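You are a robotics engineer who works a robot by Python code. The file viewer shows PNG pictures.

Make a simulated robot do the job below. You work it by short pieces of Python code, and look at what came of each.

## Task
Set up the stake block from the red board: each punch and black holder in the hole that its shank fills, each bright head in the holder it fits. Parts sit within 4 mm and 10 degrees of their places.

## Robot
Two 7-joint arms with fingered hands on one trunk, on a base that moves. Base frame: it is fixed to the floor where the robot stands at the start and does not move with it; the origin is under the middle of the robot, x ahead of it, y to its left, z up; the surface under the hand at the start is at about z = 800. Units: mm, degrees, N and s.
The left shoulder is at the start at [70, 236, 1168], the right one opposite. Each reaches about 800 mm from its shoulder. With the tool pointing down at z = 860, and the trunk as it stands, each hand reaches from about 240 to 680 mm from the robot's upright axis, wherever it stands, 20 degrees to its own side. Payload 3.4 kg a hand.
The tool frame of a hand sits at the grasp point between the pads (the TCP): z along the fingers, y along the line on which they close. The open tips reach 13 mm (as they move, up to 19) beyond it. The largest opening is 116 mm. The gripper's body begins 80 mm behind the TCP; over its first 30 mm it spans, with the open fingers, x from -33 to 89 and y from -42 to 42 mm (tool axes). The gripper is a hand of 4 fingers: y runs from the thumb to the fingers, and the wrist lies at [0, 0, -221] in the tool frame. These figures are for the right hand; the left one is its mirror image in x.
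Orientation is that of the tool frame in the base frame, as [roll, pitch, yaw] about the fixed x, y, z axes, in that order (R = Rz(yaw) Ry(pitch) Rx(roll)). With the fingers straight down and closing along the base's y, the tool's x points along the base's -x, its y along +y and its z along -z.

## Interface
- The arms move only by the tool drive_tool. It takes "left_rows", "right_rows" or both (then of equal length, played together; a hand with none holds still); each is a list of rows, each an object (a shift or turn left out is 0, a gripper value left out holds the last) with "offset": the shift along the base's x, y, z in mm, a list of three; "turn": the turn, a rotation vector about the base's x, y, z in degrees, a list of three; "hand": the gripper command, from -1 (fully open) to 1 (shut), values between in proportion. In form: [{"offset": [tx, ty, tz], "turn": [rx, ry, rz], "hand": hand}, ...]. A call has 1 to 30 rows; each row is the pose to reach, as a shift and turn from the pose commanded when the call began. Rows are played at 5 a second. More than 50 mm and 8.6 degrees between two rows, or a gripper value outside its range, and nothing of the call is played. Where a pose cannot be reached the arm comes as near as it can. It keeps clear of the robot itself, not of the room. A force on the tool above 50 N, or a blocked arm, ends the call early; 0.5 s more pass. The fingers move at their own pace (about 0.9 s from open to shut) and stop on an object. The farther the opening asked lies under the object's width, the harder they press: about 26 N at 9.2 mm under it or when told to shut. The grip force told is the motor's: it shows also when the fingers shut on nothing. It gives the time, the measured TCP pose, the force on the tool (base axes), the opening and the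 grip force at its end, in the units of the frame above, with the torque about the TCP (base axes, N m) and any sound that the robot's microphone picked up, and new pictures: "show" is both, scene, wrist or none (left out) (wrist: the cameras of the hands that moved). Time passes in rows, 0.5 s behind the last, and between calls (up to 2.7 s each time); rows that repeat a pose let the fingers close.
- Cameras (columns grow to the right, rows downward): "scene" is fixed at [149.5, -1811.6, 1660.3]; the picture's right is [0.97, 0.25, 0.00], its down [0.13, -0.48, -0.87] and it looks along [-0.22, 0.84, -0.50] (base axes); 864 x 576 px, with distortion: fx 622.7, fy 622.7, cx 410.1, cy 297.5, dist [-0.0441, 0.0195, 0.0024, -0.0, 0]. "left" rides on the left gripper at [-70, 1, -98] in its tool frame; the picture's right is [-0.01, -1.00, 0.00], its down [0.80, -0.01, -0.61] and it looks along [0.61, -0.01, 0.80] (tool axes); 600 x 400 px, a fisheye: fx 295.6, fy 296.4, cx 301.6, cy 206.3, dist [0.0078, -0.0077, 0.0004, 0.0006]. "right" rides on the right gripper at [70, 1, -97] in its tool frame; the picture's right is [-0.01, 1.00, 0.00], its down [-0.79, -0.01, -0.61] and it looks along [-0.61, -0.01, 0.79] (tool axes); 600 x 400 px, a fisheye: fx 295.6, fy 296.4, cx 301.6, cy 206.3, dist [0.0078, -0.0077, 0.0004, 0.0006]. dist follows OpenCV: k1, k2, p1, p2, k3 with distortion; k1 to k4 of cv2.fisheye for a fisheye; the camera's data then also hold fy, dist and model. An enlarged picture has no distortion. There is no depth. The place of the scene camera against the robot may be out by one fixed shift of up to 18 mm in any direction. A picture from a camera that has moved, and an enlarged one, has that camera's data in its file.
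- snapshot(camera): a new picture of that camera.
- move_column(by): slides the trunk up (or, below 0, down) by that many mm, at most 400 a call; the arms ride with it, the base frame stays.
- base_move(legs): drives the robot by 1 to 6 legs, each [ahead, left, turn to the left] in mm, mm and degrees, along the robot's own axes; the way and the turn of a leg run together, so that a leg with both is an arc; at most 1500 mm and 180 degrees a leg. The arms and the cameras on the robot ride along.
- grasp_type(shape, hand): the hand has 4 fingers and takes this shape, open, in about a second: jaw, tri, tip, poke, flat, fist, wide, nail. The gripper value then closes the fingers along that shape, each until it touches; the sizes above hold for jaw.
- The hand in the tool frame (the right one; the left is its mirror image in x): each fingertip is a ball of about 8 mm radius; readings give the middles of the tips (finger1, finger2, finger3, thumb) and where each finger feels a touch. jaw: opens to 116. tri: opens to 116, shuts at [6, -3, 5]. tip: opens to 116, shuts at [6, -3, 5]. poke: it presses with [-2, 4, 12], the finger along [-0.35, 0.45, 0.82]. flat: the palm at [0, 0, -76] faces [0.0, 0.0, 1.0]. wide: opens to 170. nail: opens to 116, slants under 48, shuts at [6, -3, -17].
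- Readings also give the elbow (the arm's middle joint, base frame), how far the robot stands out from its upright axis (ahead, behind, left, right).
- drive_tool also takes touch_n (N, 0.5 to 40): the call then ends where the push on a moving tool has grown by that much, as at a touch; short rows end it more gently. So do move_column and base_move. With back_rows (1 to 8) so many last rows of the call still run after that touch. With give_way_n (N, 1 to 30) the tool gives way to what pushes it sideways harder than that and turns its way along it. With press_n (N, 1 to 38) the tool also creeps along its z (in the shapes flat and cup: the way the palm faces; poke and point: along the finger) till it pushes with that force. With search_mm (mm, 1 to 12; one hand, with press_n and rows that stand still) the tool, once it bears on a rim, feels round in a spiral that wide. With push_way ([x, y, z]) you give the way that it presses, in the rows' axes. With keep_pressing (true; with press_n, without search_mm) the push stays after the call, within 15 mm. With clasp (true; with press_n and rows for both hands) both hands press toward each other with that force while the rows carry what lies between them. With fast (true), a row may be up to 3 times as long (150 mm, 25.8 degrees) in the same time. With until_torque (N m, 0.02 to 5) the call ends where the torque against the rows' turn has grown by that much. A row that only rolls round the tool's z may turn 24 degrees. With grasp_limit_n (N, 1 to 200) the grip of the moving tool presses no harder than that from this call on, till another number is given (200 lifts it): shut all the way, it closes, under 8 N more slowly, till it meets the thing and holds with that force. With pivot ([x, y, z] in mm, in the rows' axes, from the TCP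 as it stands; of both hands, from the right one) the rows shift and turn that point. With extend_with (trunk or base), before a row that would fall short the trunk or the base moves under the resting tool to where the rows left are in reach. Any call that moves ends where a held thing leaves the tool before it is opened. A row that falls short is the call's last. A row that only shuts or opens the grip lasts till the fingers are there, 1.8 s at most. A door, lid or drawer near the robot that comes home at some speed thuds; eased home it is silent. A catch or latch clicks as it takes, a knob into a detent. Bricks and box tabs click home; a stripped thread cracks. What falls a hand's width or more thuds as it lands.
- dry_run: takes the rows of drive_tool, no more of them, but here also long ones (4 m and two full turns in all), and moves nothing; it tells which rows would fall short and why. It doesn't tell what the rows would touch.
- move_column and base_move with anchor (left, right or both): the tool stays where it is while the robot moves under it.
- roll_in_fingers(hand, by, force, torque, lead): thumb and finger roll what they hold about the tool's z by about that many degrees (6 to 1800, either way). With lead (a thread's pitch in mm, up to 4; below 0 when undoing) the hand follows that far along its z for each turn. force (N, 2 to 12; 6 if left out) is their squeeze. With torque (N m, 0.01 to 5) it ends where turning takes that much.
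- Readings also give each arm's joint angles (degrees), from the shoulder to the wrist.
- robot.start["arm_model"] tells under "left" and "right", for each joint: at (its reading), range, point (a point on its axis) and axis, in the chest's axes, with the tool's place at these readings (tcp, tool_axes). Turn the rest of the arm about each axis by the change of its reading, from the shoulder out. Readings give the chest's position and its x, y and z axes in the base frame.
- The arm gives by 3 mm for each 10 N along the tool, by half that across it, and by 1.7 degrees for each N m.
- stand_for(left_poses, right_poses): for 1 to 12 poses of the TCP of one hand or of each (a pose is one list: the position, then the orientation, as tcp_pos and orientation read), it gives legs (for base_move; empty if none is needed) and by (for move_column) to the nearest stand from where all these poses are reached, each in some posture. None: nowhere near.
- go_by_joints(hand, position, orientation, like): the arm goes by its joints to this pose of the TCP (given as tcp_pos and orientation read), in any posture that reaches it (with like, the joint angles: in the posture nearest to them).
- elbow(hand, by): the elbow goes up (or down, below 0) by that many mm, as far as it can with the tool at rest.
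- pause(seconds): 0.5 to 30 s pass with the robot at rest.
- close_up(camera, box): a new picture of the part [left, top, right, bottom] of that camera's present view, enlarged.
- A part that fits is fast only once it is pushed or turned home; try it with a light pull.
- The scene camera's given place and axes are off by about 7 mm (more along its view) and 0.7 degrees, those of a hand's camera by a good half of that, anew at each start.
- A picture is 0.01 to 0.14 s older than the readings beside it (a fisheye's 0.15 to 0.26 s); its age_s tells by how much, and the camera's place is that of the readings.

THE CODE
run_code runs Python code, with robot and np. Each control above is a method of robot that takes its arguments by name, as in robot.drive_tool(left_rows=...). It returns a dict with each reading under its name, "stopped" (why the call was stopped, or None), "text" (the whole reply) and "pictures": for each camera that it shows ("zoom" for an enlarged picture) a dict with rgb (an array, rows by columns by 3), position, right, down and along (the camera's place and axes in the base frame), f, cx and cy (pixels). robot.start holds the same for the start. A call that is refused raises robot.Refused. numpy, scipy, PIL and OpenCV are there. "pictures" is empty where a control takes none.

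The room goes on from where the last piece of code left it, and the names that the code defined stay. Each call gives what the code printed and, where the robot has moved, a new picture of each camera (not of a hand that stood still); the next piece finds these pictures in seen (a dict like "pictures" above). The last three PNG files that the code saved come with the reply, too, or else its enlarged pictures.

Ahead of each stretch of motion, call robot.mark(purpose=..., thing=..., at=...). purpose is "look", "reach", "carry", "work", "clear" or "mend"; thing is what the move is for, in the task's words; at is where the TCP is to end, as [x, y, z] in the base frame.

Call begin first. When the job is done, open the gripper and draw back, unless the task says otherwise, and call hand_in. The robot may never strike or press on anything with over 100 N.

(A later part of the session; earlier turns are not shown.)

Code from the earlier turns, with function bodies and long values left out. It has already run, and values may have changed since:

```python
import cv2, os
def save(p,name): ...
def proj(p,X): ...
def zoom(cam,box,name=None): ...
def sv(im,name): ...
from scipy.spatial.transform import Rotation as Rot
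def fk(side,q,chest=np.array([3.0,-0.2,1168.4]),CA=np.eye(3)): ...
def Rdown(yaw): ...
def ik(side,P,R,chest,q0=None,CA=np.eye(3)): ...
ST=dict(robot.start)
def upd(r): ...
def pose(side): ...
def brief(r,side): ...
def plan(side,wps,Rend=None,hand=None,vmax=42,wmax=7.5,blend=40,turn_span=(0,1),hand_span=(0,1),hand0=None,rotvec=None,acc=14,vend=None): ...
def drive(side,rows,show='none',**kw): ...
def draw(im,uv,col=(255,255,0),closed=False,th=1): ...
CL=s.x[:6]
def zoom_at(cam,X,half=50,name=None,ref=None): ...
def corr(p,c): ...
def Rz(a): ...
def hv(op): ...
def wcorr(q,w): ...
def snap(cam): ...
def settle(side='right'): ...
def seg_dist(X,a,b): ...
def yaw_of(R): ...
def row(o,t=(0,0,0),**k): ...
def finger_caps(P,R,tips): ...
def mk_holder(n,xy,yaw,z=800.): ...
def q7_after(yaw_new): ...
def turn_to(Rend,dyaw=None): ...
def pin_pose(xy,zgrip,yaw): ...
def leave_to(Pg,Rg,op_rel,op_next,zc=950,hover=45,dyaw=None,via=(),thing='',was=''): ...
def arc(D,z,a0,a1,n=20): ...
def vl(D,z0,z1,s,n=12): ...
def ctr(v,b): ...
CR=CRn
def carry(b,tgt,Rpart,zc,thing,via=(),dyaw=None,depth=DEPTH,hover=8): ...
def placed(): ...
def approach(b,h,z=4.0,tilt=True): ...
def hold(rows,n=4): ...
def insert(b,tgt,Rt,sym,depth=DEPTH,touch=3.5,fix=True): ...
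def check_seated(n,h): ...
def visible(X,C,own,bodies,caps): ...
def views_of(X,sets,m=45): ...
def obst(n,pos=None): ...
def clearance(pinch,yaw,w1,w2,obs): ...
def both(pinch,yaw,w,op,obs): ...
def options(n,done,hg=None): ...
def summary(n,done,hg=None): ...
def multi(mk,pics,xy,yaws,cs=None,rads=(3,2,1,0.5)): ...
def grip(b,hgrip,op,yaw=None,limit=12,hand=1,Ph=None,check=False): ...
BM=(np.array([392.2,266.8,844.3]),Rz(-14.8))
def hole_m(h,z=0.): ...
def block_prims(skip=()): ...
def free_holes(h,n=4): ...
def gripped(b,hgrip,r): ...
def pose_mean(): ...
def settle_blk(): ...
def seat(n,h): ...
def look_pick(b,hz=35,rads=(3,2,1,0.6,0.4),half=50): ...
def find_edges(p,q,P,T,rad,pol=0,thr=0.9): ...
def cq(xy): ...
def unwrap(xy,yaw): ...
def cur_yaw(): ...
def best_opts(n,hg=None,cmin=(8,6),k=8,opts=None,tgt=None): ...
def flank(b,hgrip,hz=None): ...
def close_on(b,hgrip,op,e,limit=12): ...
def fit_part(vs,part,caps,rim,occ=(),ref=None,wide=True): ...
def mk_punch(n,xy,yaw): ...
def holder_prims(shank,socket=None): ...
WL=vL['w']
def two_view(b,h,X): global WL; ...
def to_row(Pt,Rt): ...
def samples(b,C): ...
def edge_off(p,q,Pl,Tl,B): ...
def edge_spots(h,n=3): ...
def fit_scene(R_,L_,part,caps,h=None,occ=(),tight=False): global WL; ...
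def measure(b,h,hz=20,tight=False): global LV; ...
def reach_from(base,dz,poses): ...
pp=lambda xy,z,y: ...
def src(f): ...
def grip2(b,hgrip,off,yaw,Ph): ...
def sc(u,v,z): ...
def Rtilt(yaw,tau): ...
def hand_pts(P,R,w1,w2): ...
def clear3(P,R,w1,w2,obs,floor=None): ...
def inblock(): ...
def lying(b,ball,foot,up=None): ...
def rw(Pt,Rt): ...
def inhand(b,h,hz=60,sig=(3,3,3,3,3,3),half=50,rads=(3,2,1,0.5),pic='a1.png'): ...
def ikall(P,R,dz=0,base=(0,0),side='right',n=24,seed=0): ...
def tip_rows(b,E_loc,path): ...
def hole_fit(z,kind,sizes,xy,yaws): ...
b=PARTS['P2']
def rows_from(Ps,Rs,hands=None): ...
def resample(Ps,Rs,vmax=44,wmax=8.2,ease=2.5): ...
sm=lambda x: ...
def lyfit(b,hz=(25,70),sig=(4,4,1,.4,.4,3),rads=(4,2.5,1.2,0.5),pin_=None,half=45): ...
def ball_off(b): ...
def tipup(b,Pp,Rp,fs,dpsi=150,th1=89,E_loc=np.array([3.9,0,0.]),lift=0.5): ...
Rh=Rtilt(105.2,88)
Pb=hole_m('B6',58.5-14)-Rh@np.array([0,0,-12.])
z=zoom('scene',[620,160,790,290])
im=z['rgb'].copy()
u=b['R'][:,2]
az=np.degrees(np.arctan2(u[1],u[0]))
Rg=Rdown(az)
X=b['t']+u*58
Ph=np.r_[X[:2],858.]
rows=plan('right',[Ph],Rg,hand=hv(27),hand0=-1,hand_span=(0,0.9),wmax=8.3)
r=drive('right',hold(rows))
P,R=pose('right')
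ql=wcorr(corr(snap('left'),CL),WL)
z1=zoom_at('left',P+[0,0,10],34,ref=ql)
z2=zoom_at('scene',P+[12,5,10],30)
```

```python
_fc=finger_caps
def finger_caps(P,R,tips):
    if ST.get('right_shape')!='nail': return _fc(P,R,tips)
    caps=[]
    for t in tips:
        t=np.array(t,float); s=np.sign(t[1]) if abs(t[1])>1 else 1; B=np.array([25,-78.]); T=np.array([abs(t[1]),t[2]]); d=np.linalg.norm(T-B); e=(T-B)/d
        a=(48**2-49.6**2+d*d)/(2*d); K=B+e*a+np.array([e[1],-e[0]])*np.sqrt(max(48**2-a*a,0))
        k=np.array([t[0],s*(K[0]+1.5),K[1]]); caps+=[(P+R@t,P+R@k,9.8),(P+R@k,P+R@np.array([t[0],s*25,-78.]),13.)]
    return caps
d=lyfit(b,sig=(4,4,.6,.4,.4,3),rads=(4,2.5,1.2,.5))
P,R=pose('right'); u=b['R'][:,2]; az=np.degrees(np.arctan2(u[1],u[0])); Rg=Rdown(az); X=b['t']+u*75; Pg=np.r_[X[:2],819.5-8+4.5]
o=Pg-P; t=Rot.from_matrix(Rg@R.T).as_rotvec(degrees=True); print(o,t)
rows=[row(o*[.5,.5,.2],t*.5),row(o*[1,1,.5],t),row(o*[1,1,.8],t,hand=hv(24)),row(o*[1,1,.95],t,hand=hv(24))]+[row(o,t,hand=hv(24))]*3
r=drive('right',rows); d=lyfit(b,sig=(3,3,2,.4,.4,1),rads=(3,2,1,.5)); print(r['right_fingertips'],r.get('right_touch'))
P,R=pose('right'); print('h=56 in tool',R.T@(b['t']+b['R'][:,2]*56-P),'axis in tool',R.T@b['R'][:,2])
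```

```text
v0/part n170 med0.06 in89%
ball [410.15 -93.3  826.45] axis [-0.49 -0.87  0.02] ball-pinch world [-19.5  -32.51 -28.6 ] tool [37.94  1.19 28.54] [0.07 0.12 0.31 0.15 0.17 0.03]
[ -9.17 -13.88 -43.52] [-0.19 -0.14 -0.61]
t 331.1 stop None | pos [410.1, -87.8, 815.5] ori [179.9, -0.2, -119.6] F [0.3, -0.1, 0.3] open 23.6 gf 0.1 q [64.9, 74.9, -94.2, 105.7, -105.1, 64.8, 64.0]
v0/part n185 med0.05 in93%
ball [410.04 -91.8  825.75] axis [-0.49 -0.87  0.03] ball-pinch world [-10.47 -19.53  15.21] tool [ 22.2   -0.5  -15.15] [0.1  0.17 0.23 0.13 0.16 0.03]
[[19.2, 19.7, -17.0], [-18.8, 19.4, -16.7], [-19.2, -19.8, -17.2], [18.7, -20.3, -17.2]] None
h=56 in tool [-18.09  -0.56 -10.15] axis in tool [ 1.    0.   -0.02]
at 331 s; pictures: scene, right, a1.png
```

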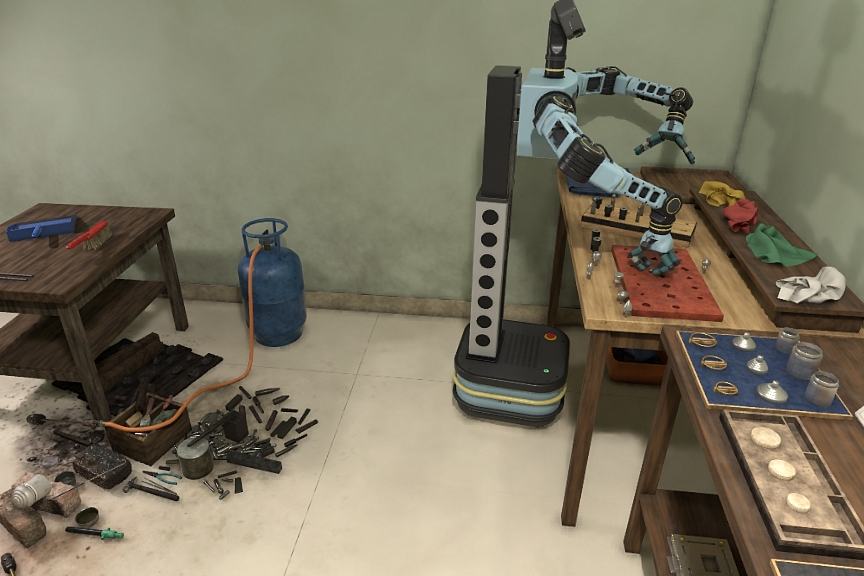

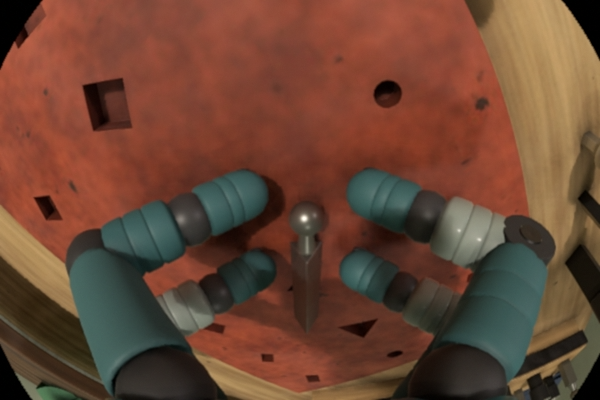

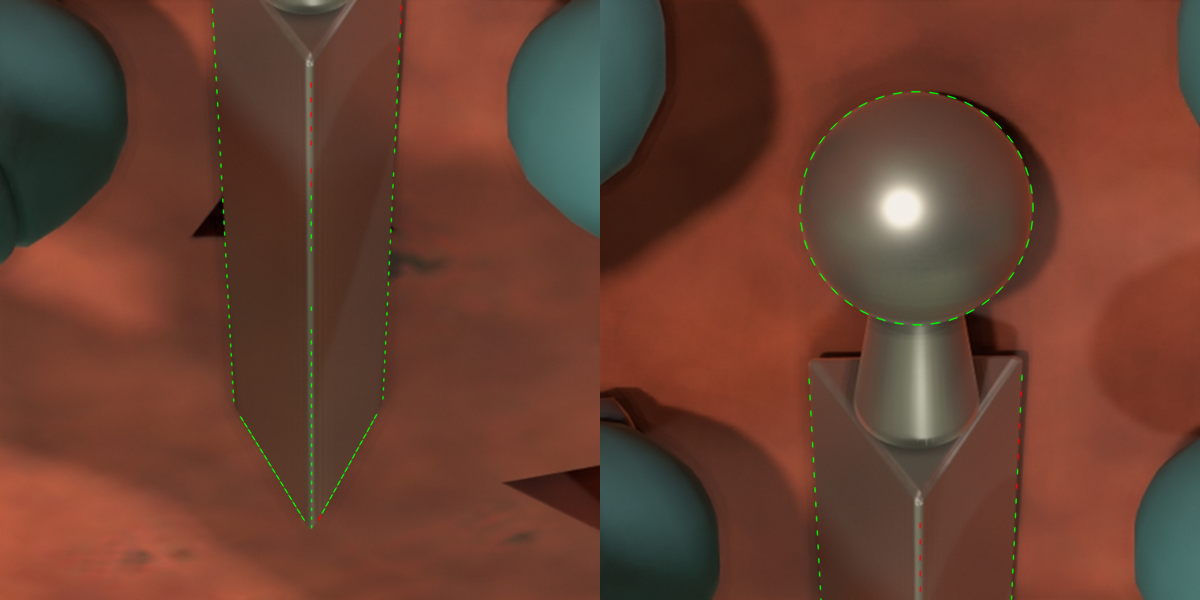

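```python
r=drive('right',[row([0,0,0])]*5,press_n=3); print(r['right_fingertips'],r.get('right_touch'))
r=drive('right',[row([0,0,0],hand=1)]*4,press_n=3,grasp_limit_n=5); print(r['right_fingertips'],r.get('right_touch'))
d=lyfit(b,sig=(3,3,2,1,1,2),rads=(2,1,.5)); P,R=pose('right'); print('h=56 in tool',R.T@(b['t']+b['R'][:,2]*56-P),'axes in tool',R.T@b['R'])
ql=wcorr(corr(snap('left'),CL),WL); z1=zoom_at('left',[420,-74,828],14,ref=ql); z2=zoom_at('scene',[432,-69,828],14)
sv(np.hstack([z1['rgb'][::-1,::-1],cv2.resize(z2['rgb'],(900,600))]),'a2.png')
```

```text
t 332.8 stop None | pos [410.0, -88.2, 812.7] ori [179.8, -0.2, -119.8] F [0.1, -0.4, 2.6] open 24.3 gf 0.0 q [64.6, 74.4, -94.4, 105.1, -105.3, 64.4, 64.1]
[[19.2, 19.7, -17.0], [-18.8, 19.4, -16.7], [-18.2, -19.4, -18.4], [18.7, -19.8, -17.0]] [None, [-19.3, 18.3, -7.9], None, [19.8, -19.5, -7.6]]
t 334.3 stop None | pos [411.2, -88.6, 810.7] ori [179.8, -0.2, -119.8] F [0.3, 1.0, 2.3] open 1.0 gf 4.9 q [64.4, 74.5, -94.4, 105.0, -105.3, 64.2, 64.0]
[[18.5, 7.2, -18.5], [-19.1, 9.9, -18.1], [-19.7, -10.3, -17.8], [18.8, -6.3, -18.3]] [None, [-17.8, 4.0, -14.8], [-18.0, -4.6, -14.8], None]
v0/part n125 med0.04 in96%
ball [409.11 -91.57 825.69] axis [-0.49 -0.87  0.03] ball-pinch world [-10.38 -18.99  19.53] tool [ 21.74  -0.27 -19.42] [0.23 0.42 0.46 0.18 0.17 0.04]
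h=56 in tool [-18.56  -0.35 -14.49] axes in tool [[ 0.02  0.    1.  ]
 [ 0.01 -1.    0.  ]
 [ 1.    0.01 -0.02]]
at 334 s; pictures: scene, right, a1.png, a2.png
```

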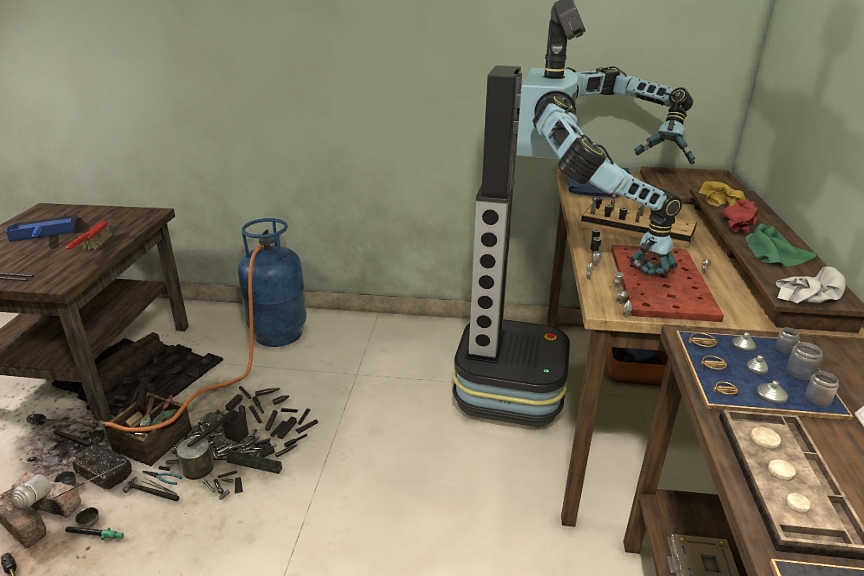

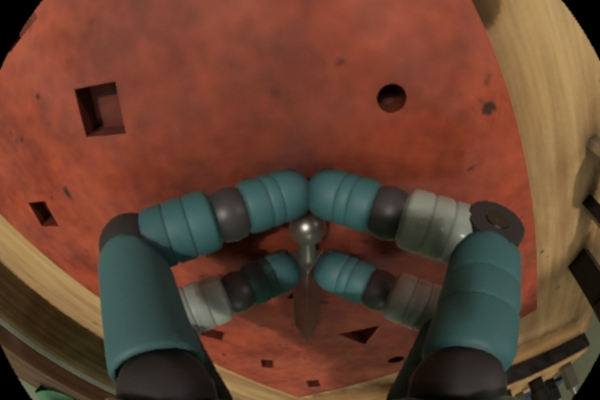

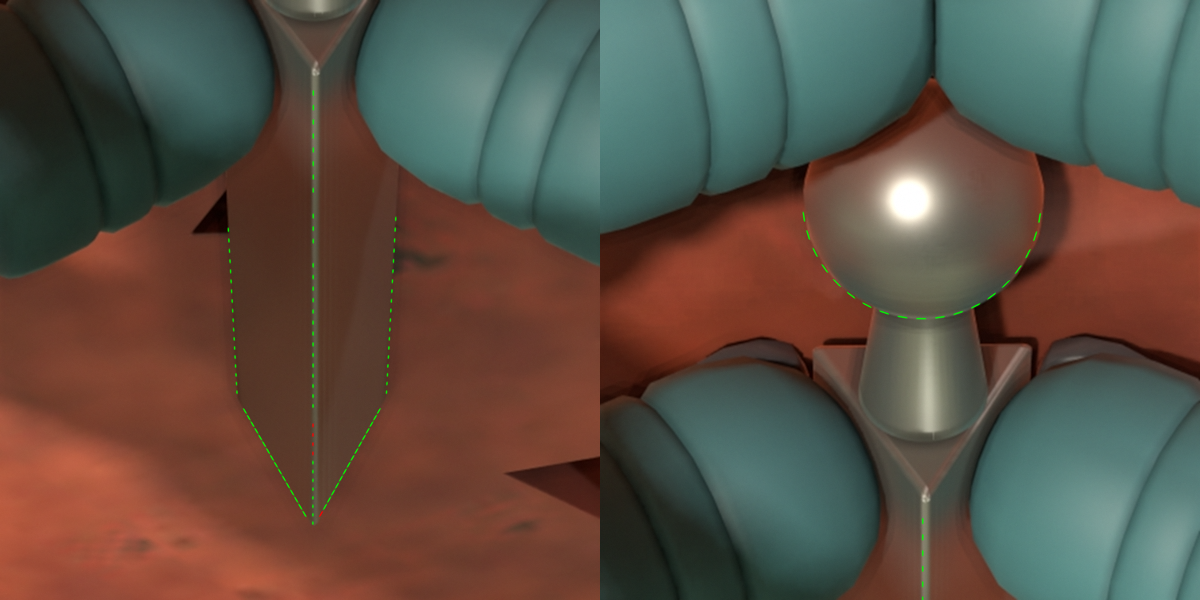

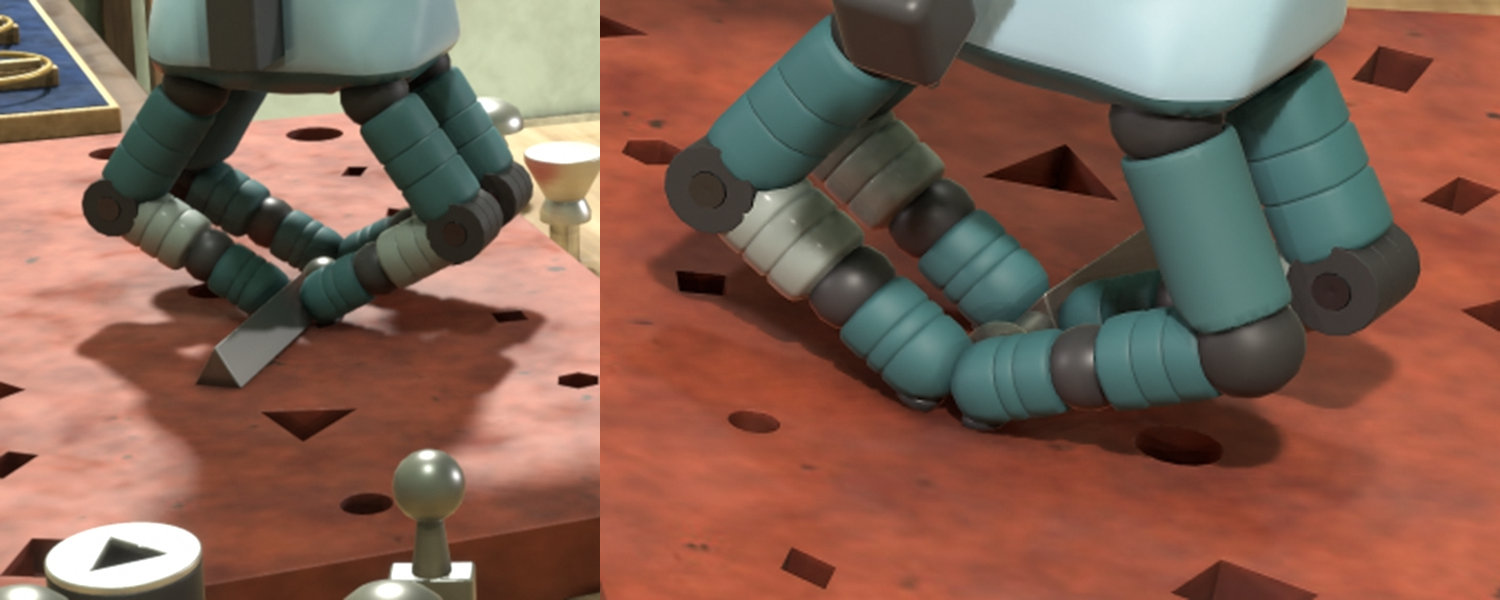

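```python
P,R=pose('right'); b['inh']=(R.T@(b['t']-P),R.T@b['R'])
r=drive('right',hold([row([0,0,3]),row([0,0,6.5])],5)); print(r['right_fingertips'],r.get('right_touch'))
def nailfit(b,sig=(2,2,3,3,3,3),rads=(3,2,1,.5),look=None):
    settle(); P,R=pose('right'); b['t'],b['R']=P+R@b['inh'][0],R@b['inh'][1]; d=lyfit(b,sig=sig,rads=rads); b['inh']=(R.T@(b['t']-P),R.T@b['R'])
    print('h=56 in tool',R.T@(b['t']+b['R'][:,2]*56-P),'axis in tool',np.degrees(b['inh'][1][1:,2]),'roll',np.degrees(b['inh'][1][1,0]),'foot',b['t'])
    X=b['t']+b['R'][:,2]*40; ql=wcorr(corr(snap('left'),CL),WL); z1=zoom_at('left',X,16,ref=ql); z2=zoom_at('scene',X+[12,5,0],16)
    sv(np.hstack([z1['rgb'][::-1,::-1],cv2.resize(z2['rgb'],(900,600))]),'a2.png')
nailfit(b)
```

```text
t 335.8 stop None | pos [411.2, -88.4, 817.5] ori [179.8, -0.2, -119.8] F [-0.4, 0.3, -0.3] open 0.1 gf 4.9 q [64.9, 75.0, -93.9, 106.0, -105.1, 65.2, 64.2]
[[18.7, 6.1, -18.0], [-19.7, 9.9, -17.2], [-19.5, -9.5, -17.0], [18.8, -6.3, -18.3]] [None, [-19.1, 3.8, -13.1], [-19.3, -4.6, -12.7], None]
v0/part n123 med0.04 in100%
ball [407.83 -91.28 830.61] axis [-0.5  -0.87  0.02] ball-pinch world [-10.33 -18.7   18.13] tool [ 21.45  -0.2  -18.03] [0.24 0.43 0.48 0.18 0.17 0.04]
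h=56 in tool [-18.85  -0.31 -13.11] axis in tool [ 0.3  -1.11] roll 0.5910648522083765 foot [446.27 -24.01 828.74]
at 336 s; pictures: scene, right, a1.png, a2.png
```

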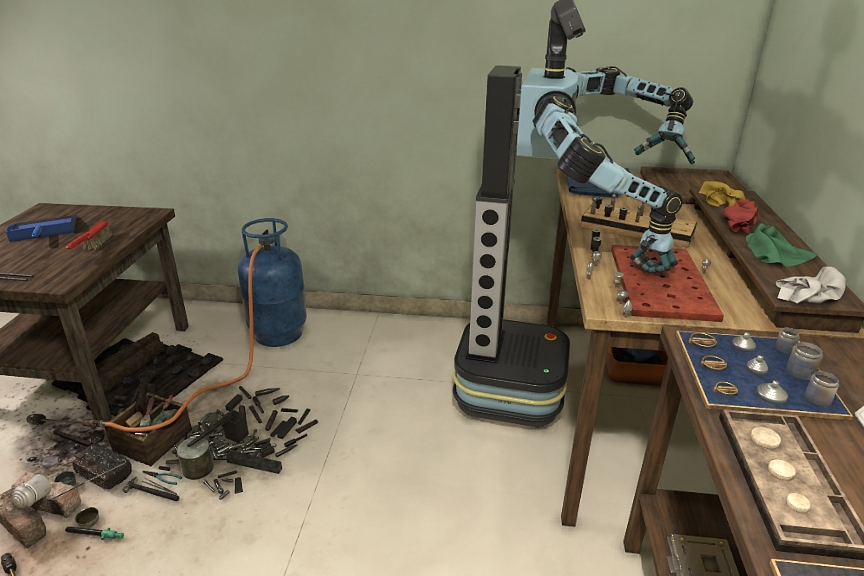

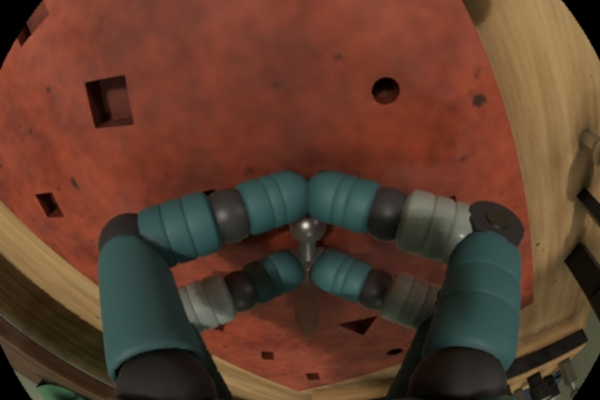

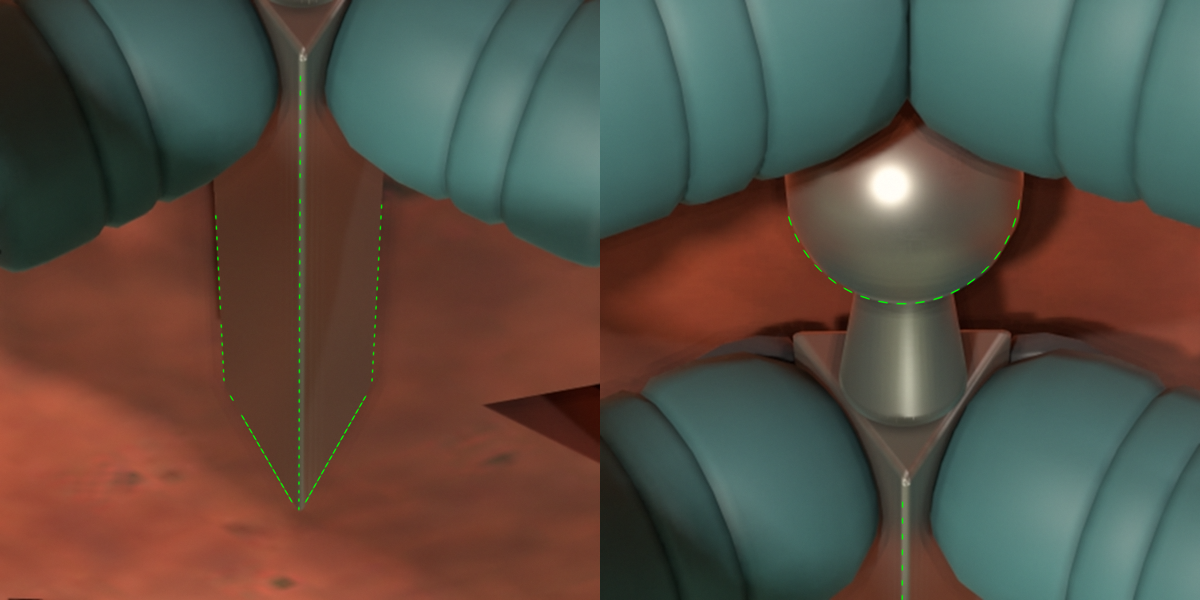

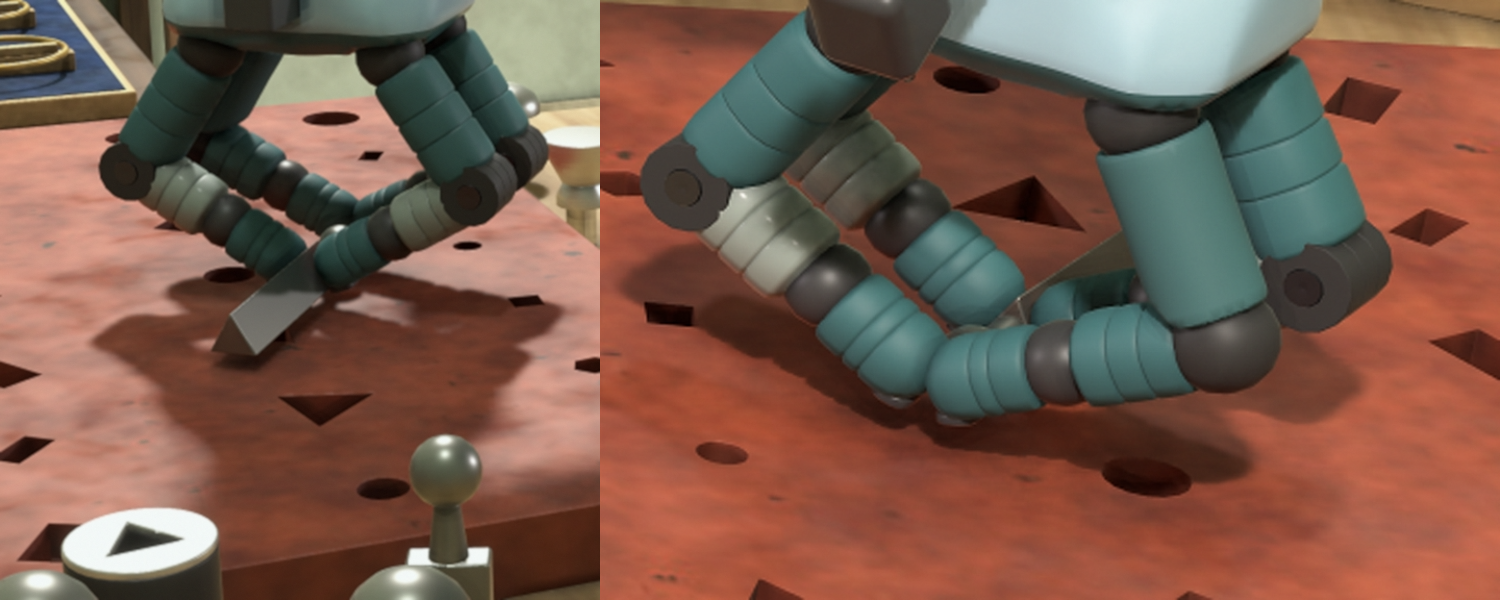

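```python
robot.mark(purpose='carry',thing='triangular punch',at=[542.,270.,910.])
r=drive('right',[row([0,0,6]),row([0,0,12]),row([0,0,15])])
r=upd(robot.move_column(by=-120,anchor='both')); brief(r,'right'); print(r['left_tcp_pos'],r['left_orientation'],r['chest position'],r.get('right_touch'))
nailfit(b)
```

```text
t 336.9 stop None | pos [410.1, -87.5, 832.6] ori [179.8, -0.3, -119.8] F [-0.3, -0.6, -1.0] open 0.1 gf 5.2 q [65.9, 76.4, -92.8, 107.8, -104.3, 67.2, 64.1]
t 339.2 stop None | pos [410.3, -87.4, 833.1] ori [179.8, -0.2, -119.8] F [0.5, -0.3, -0.2] open 0.1 gf 4.7 q [74.8, 83.2, -81.9, 116.5, -94.9, 84.6, 63.1]
[458.8, 456.1, 1001.0] [-179.9, -35.2, -107.9] [14.2, 275.7, 1099.5] [None, [-20.6, 4.2, -12.3], [-20.5, -5.5, -13.1], None]
v0/part n125 med0.03 in100%
ball [408.2  -90.76 843.6 ] axis [-0.5  -0.87  0.01] ball-pinch world [ -9.97 -18.27  17.19] tool [ 20.89  -0.27 -17.1 ] [0.24 0.43 0.49 0.19 0.17 0.04]
h=56 in tool [-19.41  -0.36 -12.47] axis in tool [ 0.22 -0.32] roll 0.3322283903785271 foot [446.59 -23.44 842.83]
at 339 s; pictures: scene, right, a1.png, a2.png
```

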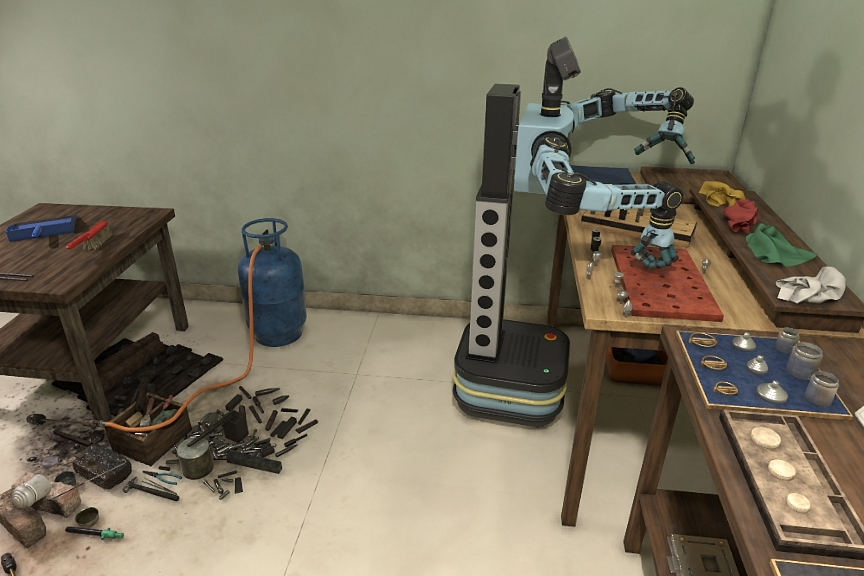

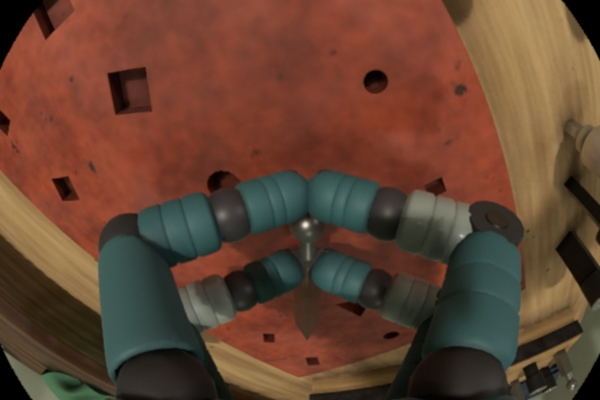

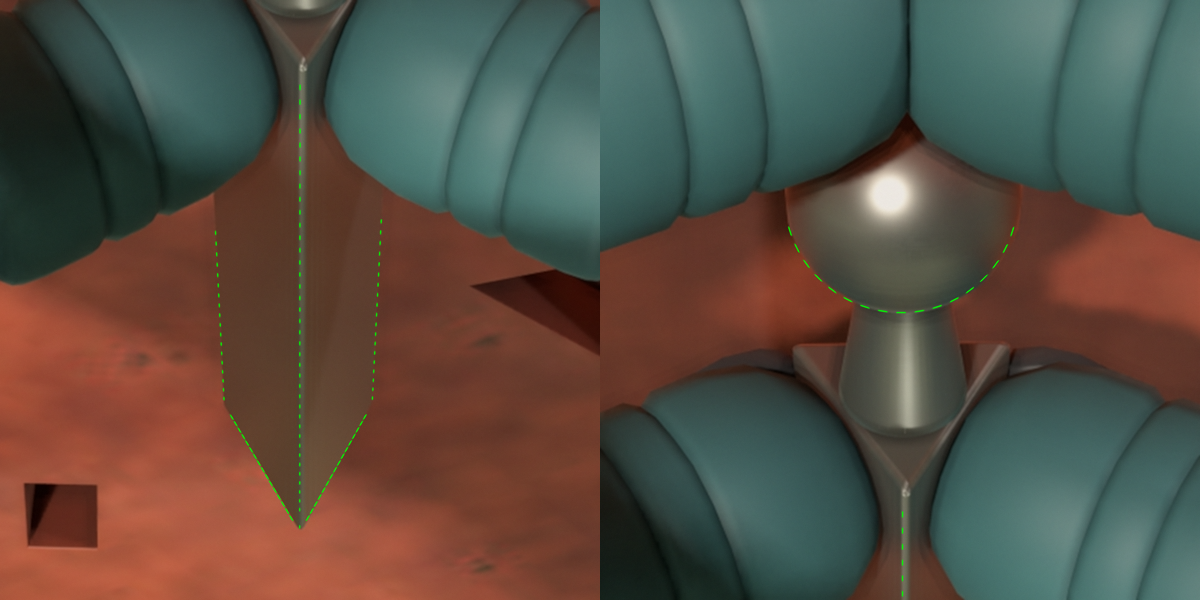

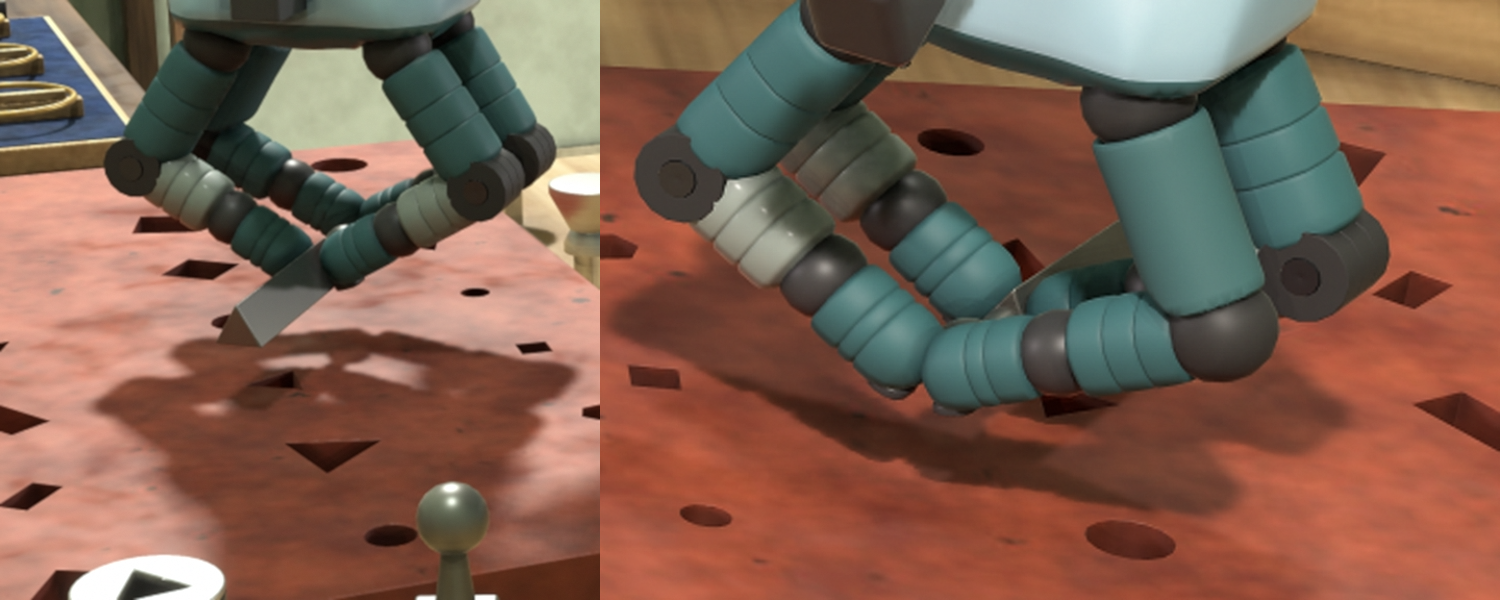

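```python
settle(); P,R=pose('right'); it,iR=b['inh']; ch=np.array(ST['chest position'])
Rh=BM[1]@Rz(0)@iR.T
for k in (0,120,240):
    Rk_=BM[1]@Rz(k)@iR.T; print(k,np.degrees(np.arctan2(Rk_[1,2],Rk_[0,2])),Rk_[:,0])
    if abs(np.degrees(np.arctan2(Rk_[1,2],Rk_[0,2]))-105)<10: Rh=Rk_
Ph=hole_m('B6',12)-Rh@it; print(Ph)
y0=yaw_of(R); dE=Rot.from_matrix(Rh@Rtilt(105,90).T).as_rotvec(); dS=Rot.from_matrix(R@Rdown(y0).T).as_rotvec()
Ps,Rs=[],[]
for s in np.linspace(0,1,140):
    yw=y0+(-255-y0)*np.interp(s,[0,.42,.6,.75,1],[0,.62,.88,1,1]); ta=90*np.interp(s,[0,.2,.42,.75,1],[0,.04,.27,1,1])
    Rr=Rot.from_rotvec(dE*s+dS*(1-s)).as_matrix()@Rtilt(yw,ta)
    w=sm((s-0.25)/0.68); xy=P[:2]+(Ph[:2]-P[:2])*w+np.array([35,0])*np.sin(np.pi*w)*0+np.array([0,0])
    z=np.interp(s,[0,.25,.42,.62,.85,1],[P[2],860,895,950,950,Ph[2]])
    Ps.append(np.r_[xy,z]); Rs.append(Rr)
Pk,Rk=resample(Ps,Rs,vmax=30,wmax=7.5,ease=3); qq=np.array(ST['right_joint angles'])
ob=inblock()+[(560,-22,14,853)]
for p,r_ in zip(Pk,Rk):
    qq,e=ik('right',p,r_,ch,qq); pts=fk('right',qq,ch)[2]; print(p.round(),qq.round(),round(e,1),'foot',(p+r_@it).round(),'wrist',pts[5].round(),int(clear3(p,r_,7,10,ob)))
rows=rows_from(Pk,Rk); print(len(rows),robot.dry_run(right_rows=rows[1::2]+[rows[-1],row(np.array(rows[-1]['offset'])-[0,0,22],rows[-1]['turn'])])['text'])
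```

```text
0 -14.469017008379902 [0.01 0.   1.  ]
120 105.53098299162008 [-0.01  0.    1.  ]
240 -134.46901700837992 [-0.   -0.01  1.  ]
[542.06 270.7  931.64]
[409. -89. 832.] [ 74.  83. -82. 116. -95.  85.  64.] 0.0 foot [449. -25. 844.] wrist [ 410.  -88. 1054.] 100
[409. -89. 835.] [ 75.  83. -82. 116. -95.  85.  69.] 0.0 foot [454. -28. 846.] wrist [ 411.  -86. 1056.] 103
[409. -89. 839.] [ 75.  82. -82. 116. -95.  87.  76.] 0.0 foot [460. -33. 849.] wrist [ 413.  -85. 1060.] 107
[409. -89. 843.] [ 76.  82. -81. 115. -94.  88.  83.] 0.0 foot [467. -40. 852.] wrist [ 415.  -84. 1064.] 113
[409. -89. 847.] [ 76.  81. -81. 115. -94.  89.  90.] 0.0 foot [473. -48. 856.] wrist [ 417.  -83. 1068.] 119
[409. -89. 851.] [ 76.  81. -81. 114. -93.  91.  97.] 0.0 foot [477. -56. 859.] wrist [ 420.  -83. 1072.] 123
[409. -89. 855.] [ 77.  80. -80. 113. -92.  93. 104.] 0.0 foot [481. -65. 861.] wrist [ 425.  -83. 1076.] 122
[409. -89. 859.] [ 78.  78. -80. 110. -91.  96. 110.] 0.0 foot [484. -73. 861.] wrist [ 437.  -82. 1078.] 117
[409. -88. 865.] [ 78.  75. -80. 107. -89.  99. 116.] 0.0 foot [485. -80. 863.] wrist [ 450.  -83. 1082.] 111
[412. -82. 872.] [ 79.  73. -80. 104. -86. 102. 122.] 0.0 foot [488. -83. 866.] wrist [ 464.  -82. 1087.] 105
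[415. -72. 878.] [ 80.  70. -80. 100. -83. 105. 129.] 0.0 foot [490. -82. 868.] wrist [ 479.  -79. 1090.] 97
[420. -58. 885.] [ 80.  66. -79.  96. -80. 107. 136.] 0.0 foot [493. -77. 871.] wrist [ 493.  -75. 1093.] 90
[427. -41. 892.] [ 81.  63. -79.  93. -76. 108. 142.] 0.0 foot [496. -68. 874.] wrist [ 507.  -70. 1096.] 85
[433. -24. 899.] [ 81.  60. -79.  88. -72. 109. 148.] 0.0 foot [498. -57. 875.] wrist [ 524.  -68. 1096.] 82
[439.  -7. 906.] [ 81.  56. -78.  83. -67. 110. 153.] 0.0 foot [499. -44. 876.] wrist [ 540.  -68. 1093.] 82
[446.  11. 913.] [ 80.  53. -78.  78. -63. 111. 157.] 0.0 foot [500. -29. 877.] wrist [ 555.  -68. 1089.] 84
[453.  30. 920.] [ 80.  51. -77.  74. -58. 110. 161.] 0.0 foot [501. -13. 878.] wrist [ 566.  -68. 1084.] 89
[460.  50. 927.] [ 79.  49. -76.  70. -53. 109. 166.] 0.0 foot [501.   6. 880.] wrist [ 573.  -68. 1077.] 96
[468.  70. 935.] [ 77.  48. -75.  68. -48. 106. 170.] 0.0 foot [502.  27. 882.] wrist [ 578.  -67. 1069.] 104
[475.  91. 942.] [ 79.  47. -80.  68. -40. 101. 172.] 0.0 foot [503.  48. 884.] wrist [ 579.  -65. 1059.] 107
[484. 114. 950.] [ 82.  46. -87.  67. -31.  96. 172.] 0.0 foot [505.  75. 887.] wrist [ 582.  -59. 1048.] 89
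[493. 139. 950.] [ 80.  44. -87.  65. -25.  92. 172.] 0.0 foot [509. 105. 883.] wrist [ 585.  -48. 1025.] 70
[502. 163. 950.] [ 76.  42. -85.  64. -21.  88. 172.] 0.0 foot [513. 136. 880.] wrist [ 585.  -36. 1002.] 55
[511. 186. 950.] [ 73.  40. -83.  64. -16.  84. 170.] 0.0 foot [517. 165. 877.] wrist [583. -22. 978.] 44
[518. 207. 950.] [ 69.  38. -81.  64. -12.  80. 168.] 0.0 foot [522. 194. 875.] wrist [578.  -6. 953.] 42
[528. 233. 950.] [ 69.  34. -81.  60. -12.  79. 168.] 0.0 foot [531. 221. 875.] wrist [587.  20. 951.] 33
[538. 259. 949.] [ 70.  29. -82.  56. -12.  78. 169.] 0.0 foot [541. 246. 874.] wrist [597.  45. 950.] 25
[542. 271. 939.] [ 69.  25. -82.  52. -12.  79. 167.] 0.0 foot [545. 259. 864.] wrist [601.  57. 940.] 17
[542. 271. 932.] [ 68.  24. -82.  50. -12.  80. 167.] 0.0 foot [545. 258. 856.] wrist [601.  57. 933.] 13
29 every row is in reach
right fingertips at the last pose, as now bent (base frame): [[554.0, 255.0, 930.0], [557.0, 257.0, 892.0], [539.0, 252.0, 892.0], [542.0, 252.0, 930.0]]
at 339 s; pictures: scene
```

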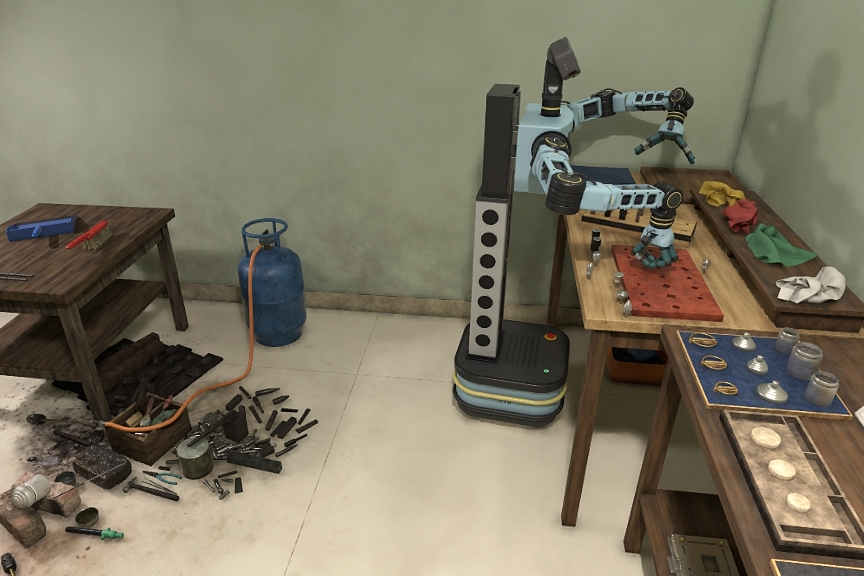

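```python
Ps,Rs=[],[]
for s in np.linspace(0,1,140):
    yw=y0+(-255-y0)*np.interp(s,[0,.42,.6,.78,1],[0,.62,.85,1,1]); ta=90*np.interp(s,[0,.2,.42,.75,1],[0,.04,.27,1,1])
    Rr=Rot.from_rotvec(dE*s+dS*(1-s)).as_matrix()@Rtilt(yw,ta)
    w=sm((s-0.25)/0.68); z=np.interp(s,[0,.25,.42,.62,.85,1],[P[2],855,890,944,946,Ph[2]])
    Ps.append(np.r_[P[:2]+(Ph[:2]-P[:2])*w,z]); Rs.append(Rr)
Pk,Rk=resample(Ps,Rs,vmax=30,wmax=7.5,ease=3); rows=rows_from(Pk,Rk); d_=robot.dry_run(right_rows=rows[:30]); print(len(rows),d_['text'][:200])
if 'every row' in d_['text']:
    r=drive('right',hold(rows,4)); print(r.get('right_touch')); nailfit(b,sig=(2,2,2,2,2,2))
```

```text
28 every row is in reach
right fingertips at the last pose, as now bent (base frame): [[554.0, 255.0, 952.0], [557.0, 257.0, 914.0], [539.0, 252.0, 914.0], [542.0, 252.0, 952.0]]
t 346.6 stop None | pos [544.2, 271.5, 933.0] ori [-170.1, -89.3, 95.5] F [0.8, 0.0, -0.5] open 0.1 gf 5.1 q [70.0, 25.1, -83.9, 51.7, -10.9, 78.6, 166.7]
None
v0/part n26 med0.07 in85%
ball [546.96 258.01 933.26] axis [-0.03  0.    1.  ] ball-pinch world [  3.86 -15.54  18.78] tool [ 18.58  -0.45 -16.24] [0.25 0.94 1.05 0.37 0.12 0.86]
h=56 in tool [-21.71   0.04 -11.72] axis in tool [-1.31 -0.04] roll -1.286272548806885 foot [548.9  257.63 855.78]
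at 347 s; pictures: scene, right, a1.png, a2.png
```

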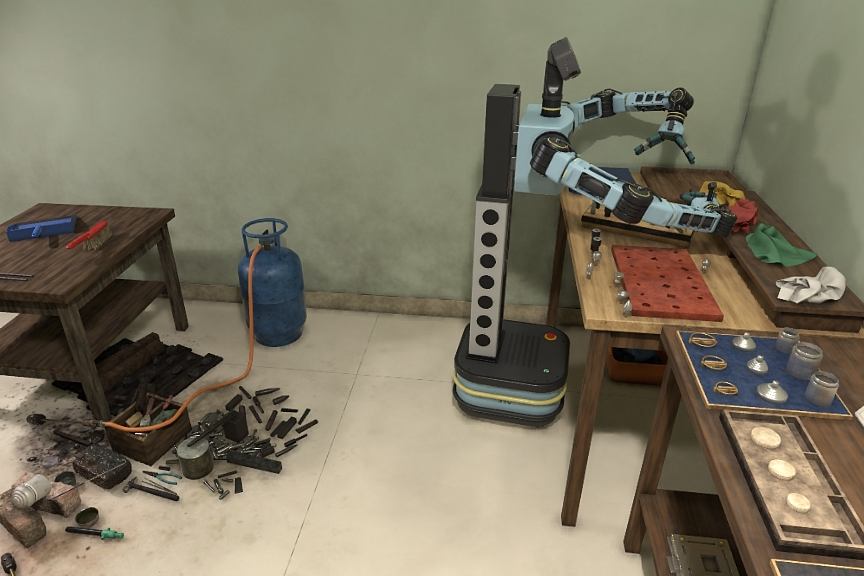

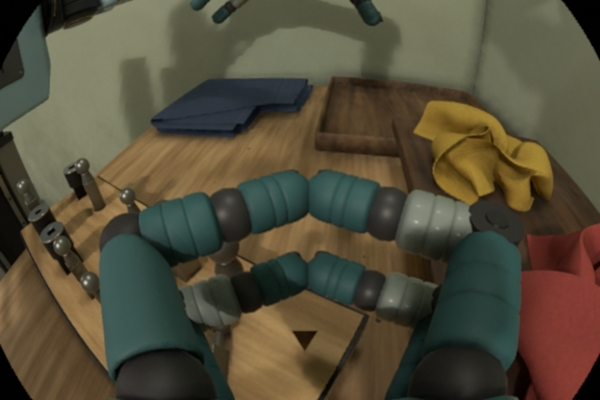

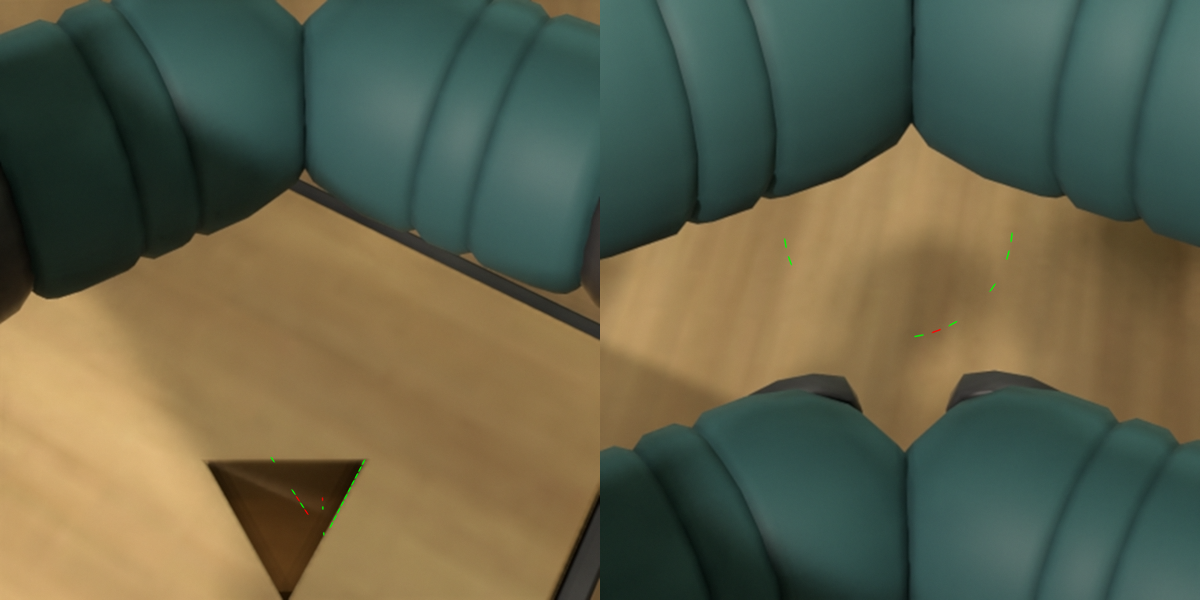

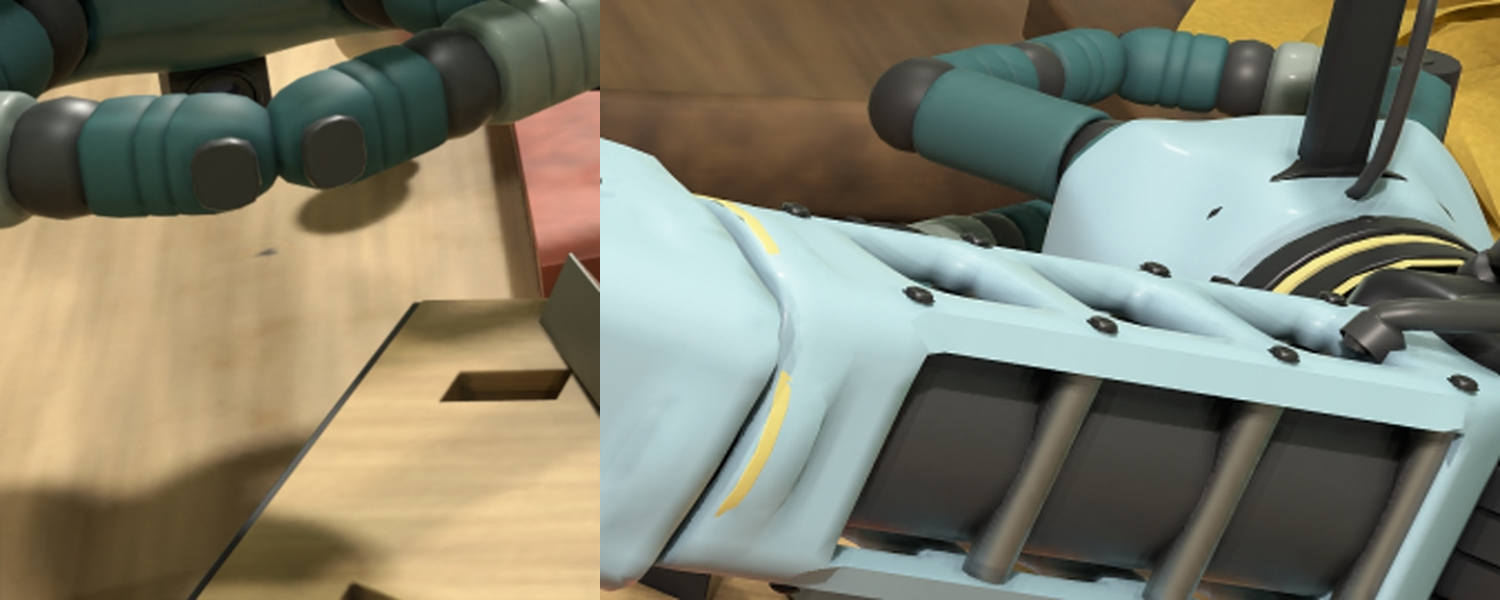

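```python
print([l for l in r['text'].split('\n') if 'heard' in l or 'stopped' in l])
r=upd(robot.pause(seconds=0.8))
ql=wcorr(corr(snap('left'),CL),WL); zl2=zoom_at('left',[505,225,850],42,ref=ql); zl3=zoom_at('left',[440,250,860],130,ref=ql)
q=corr(settle(),CR); zr2=zoom('right',[150,250,330,400])
sv(np.hstack([zl2['rgb'][::-1,::-1],zl3['rgb'][::-1,::-1]]),'a1.png'); save(zr2,'a2.png'); sv(zoom('scene',[570,180,730,290])['rgb'],'a3.png')
```

```text
[]
at 347 s; pictures: scene, a1.png, a2.png, a3.png
```

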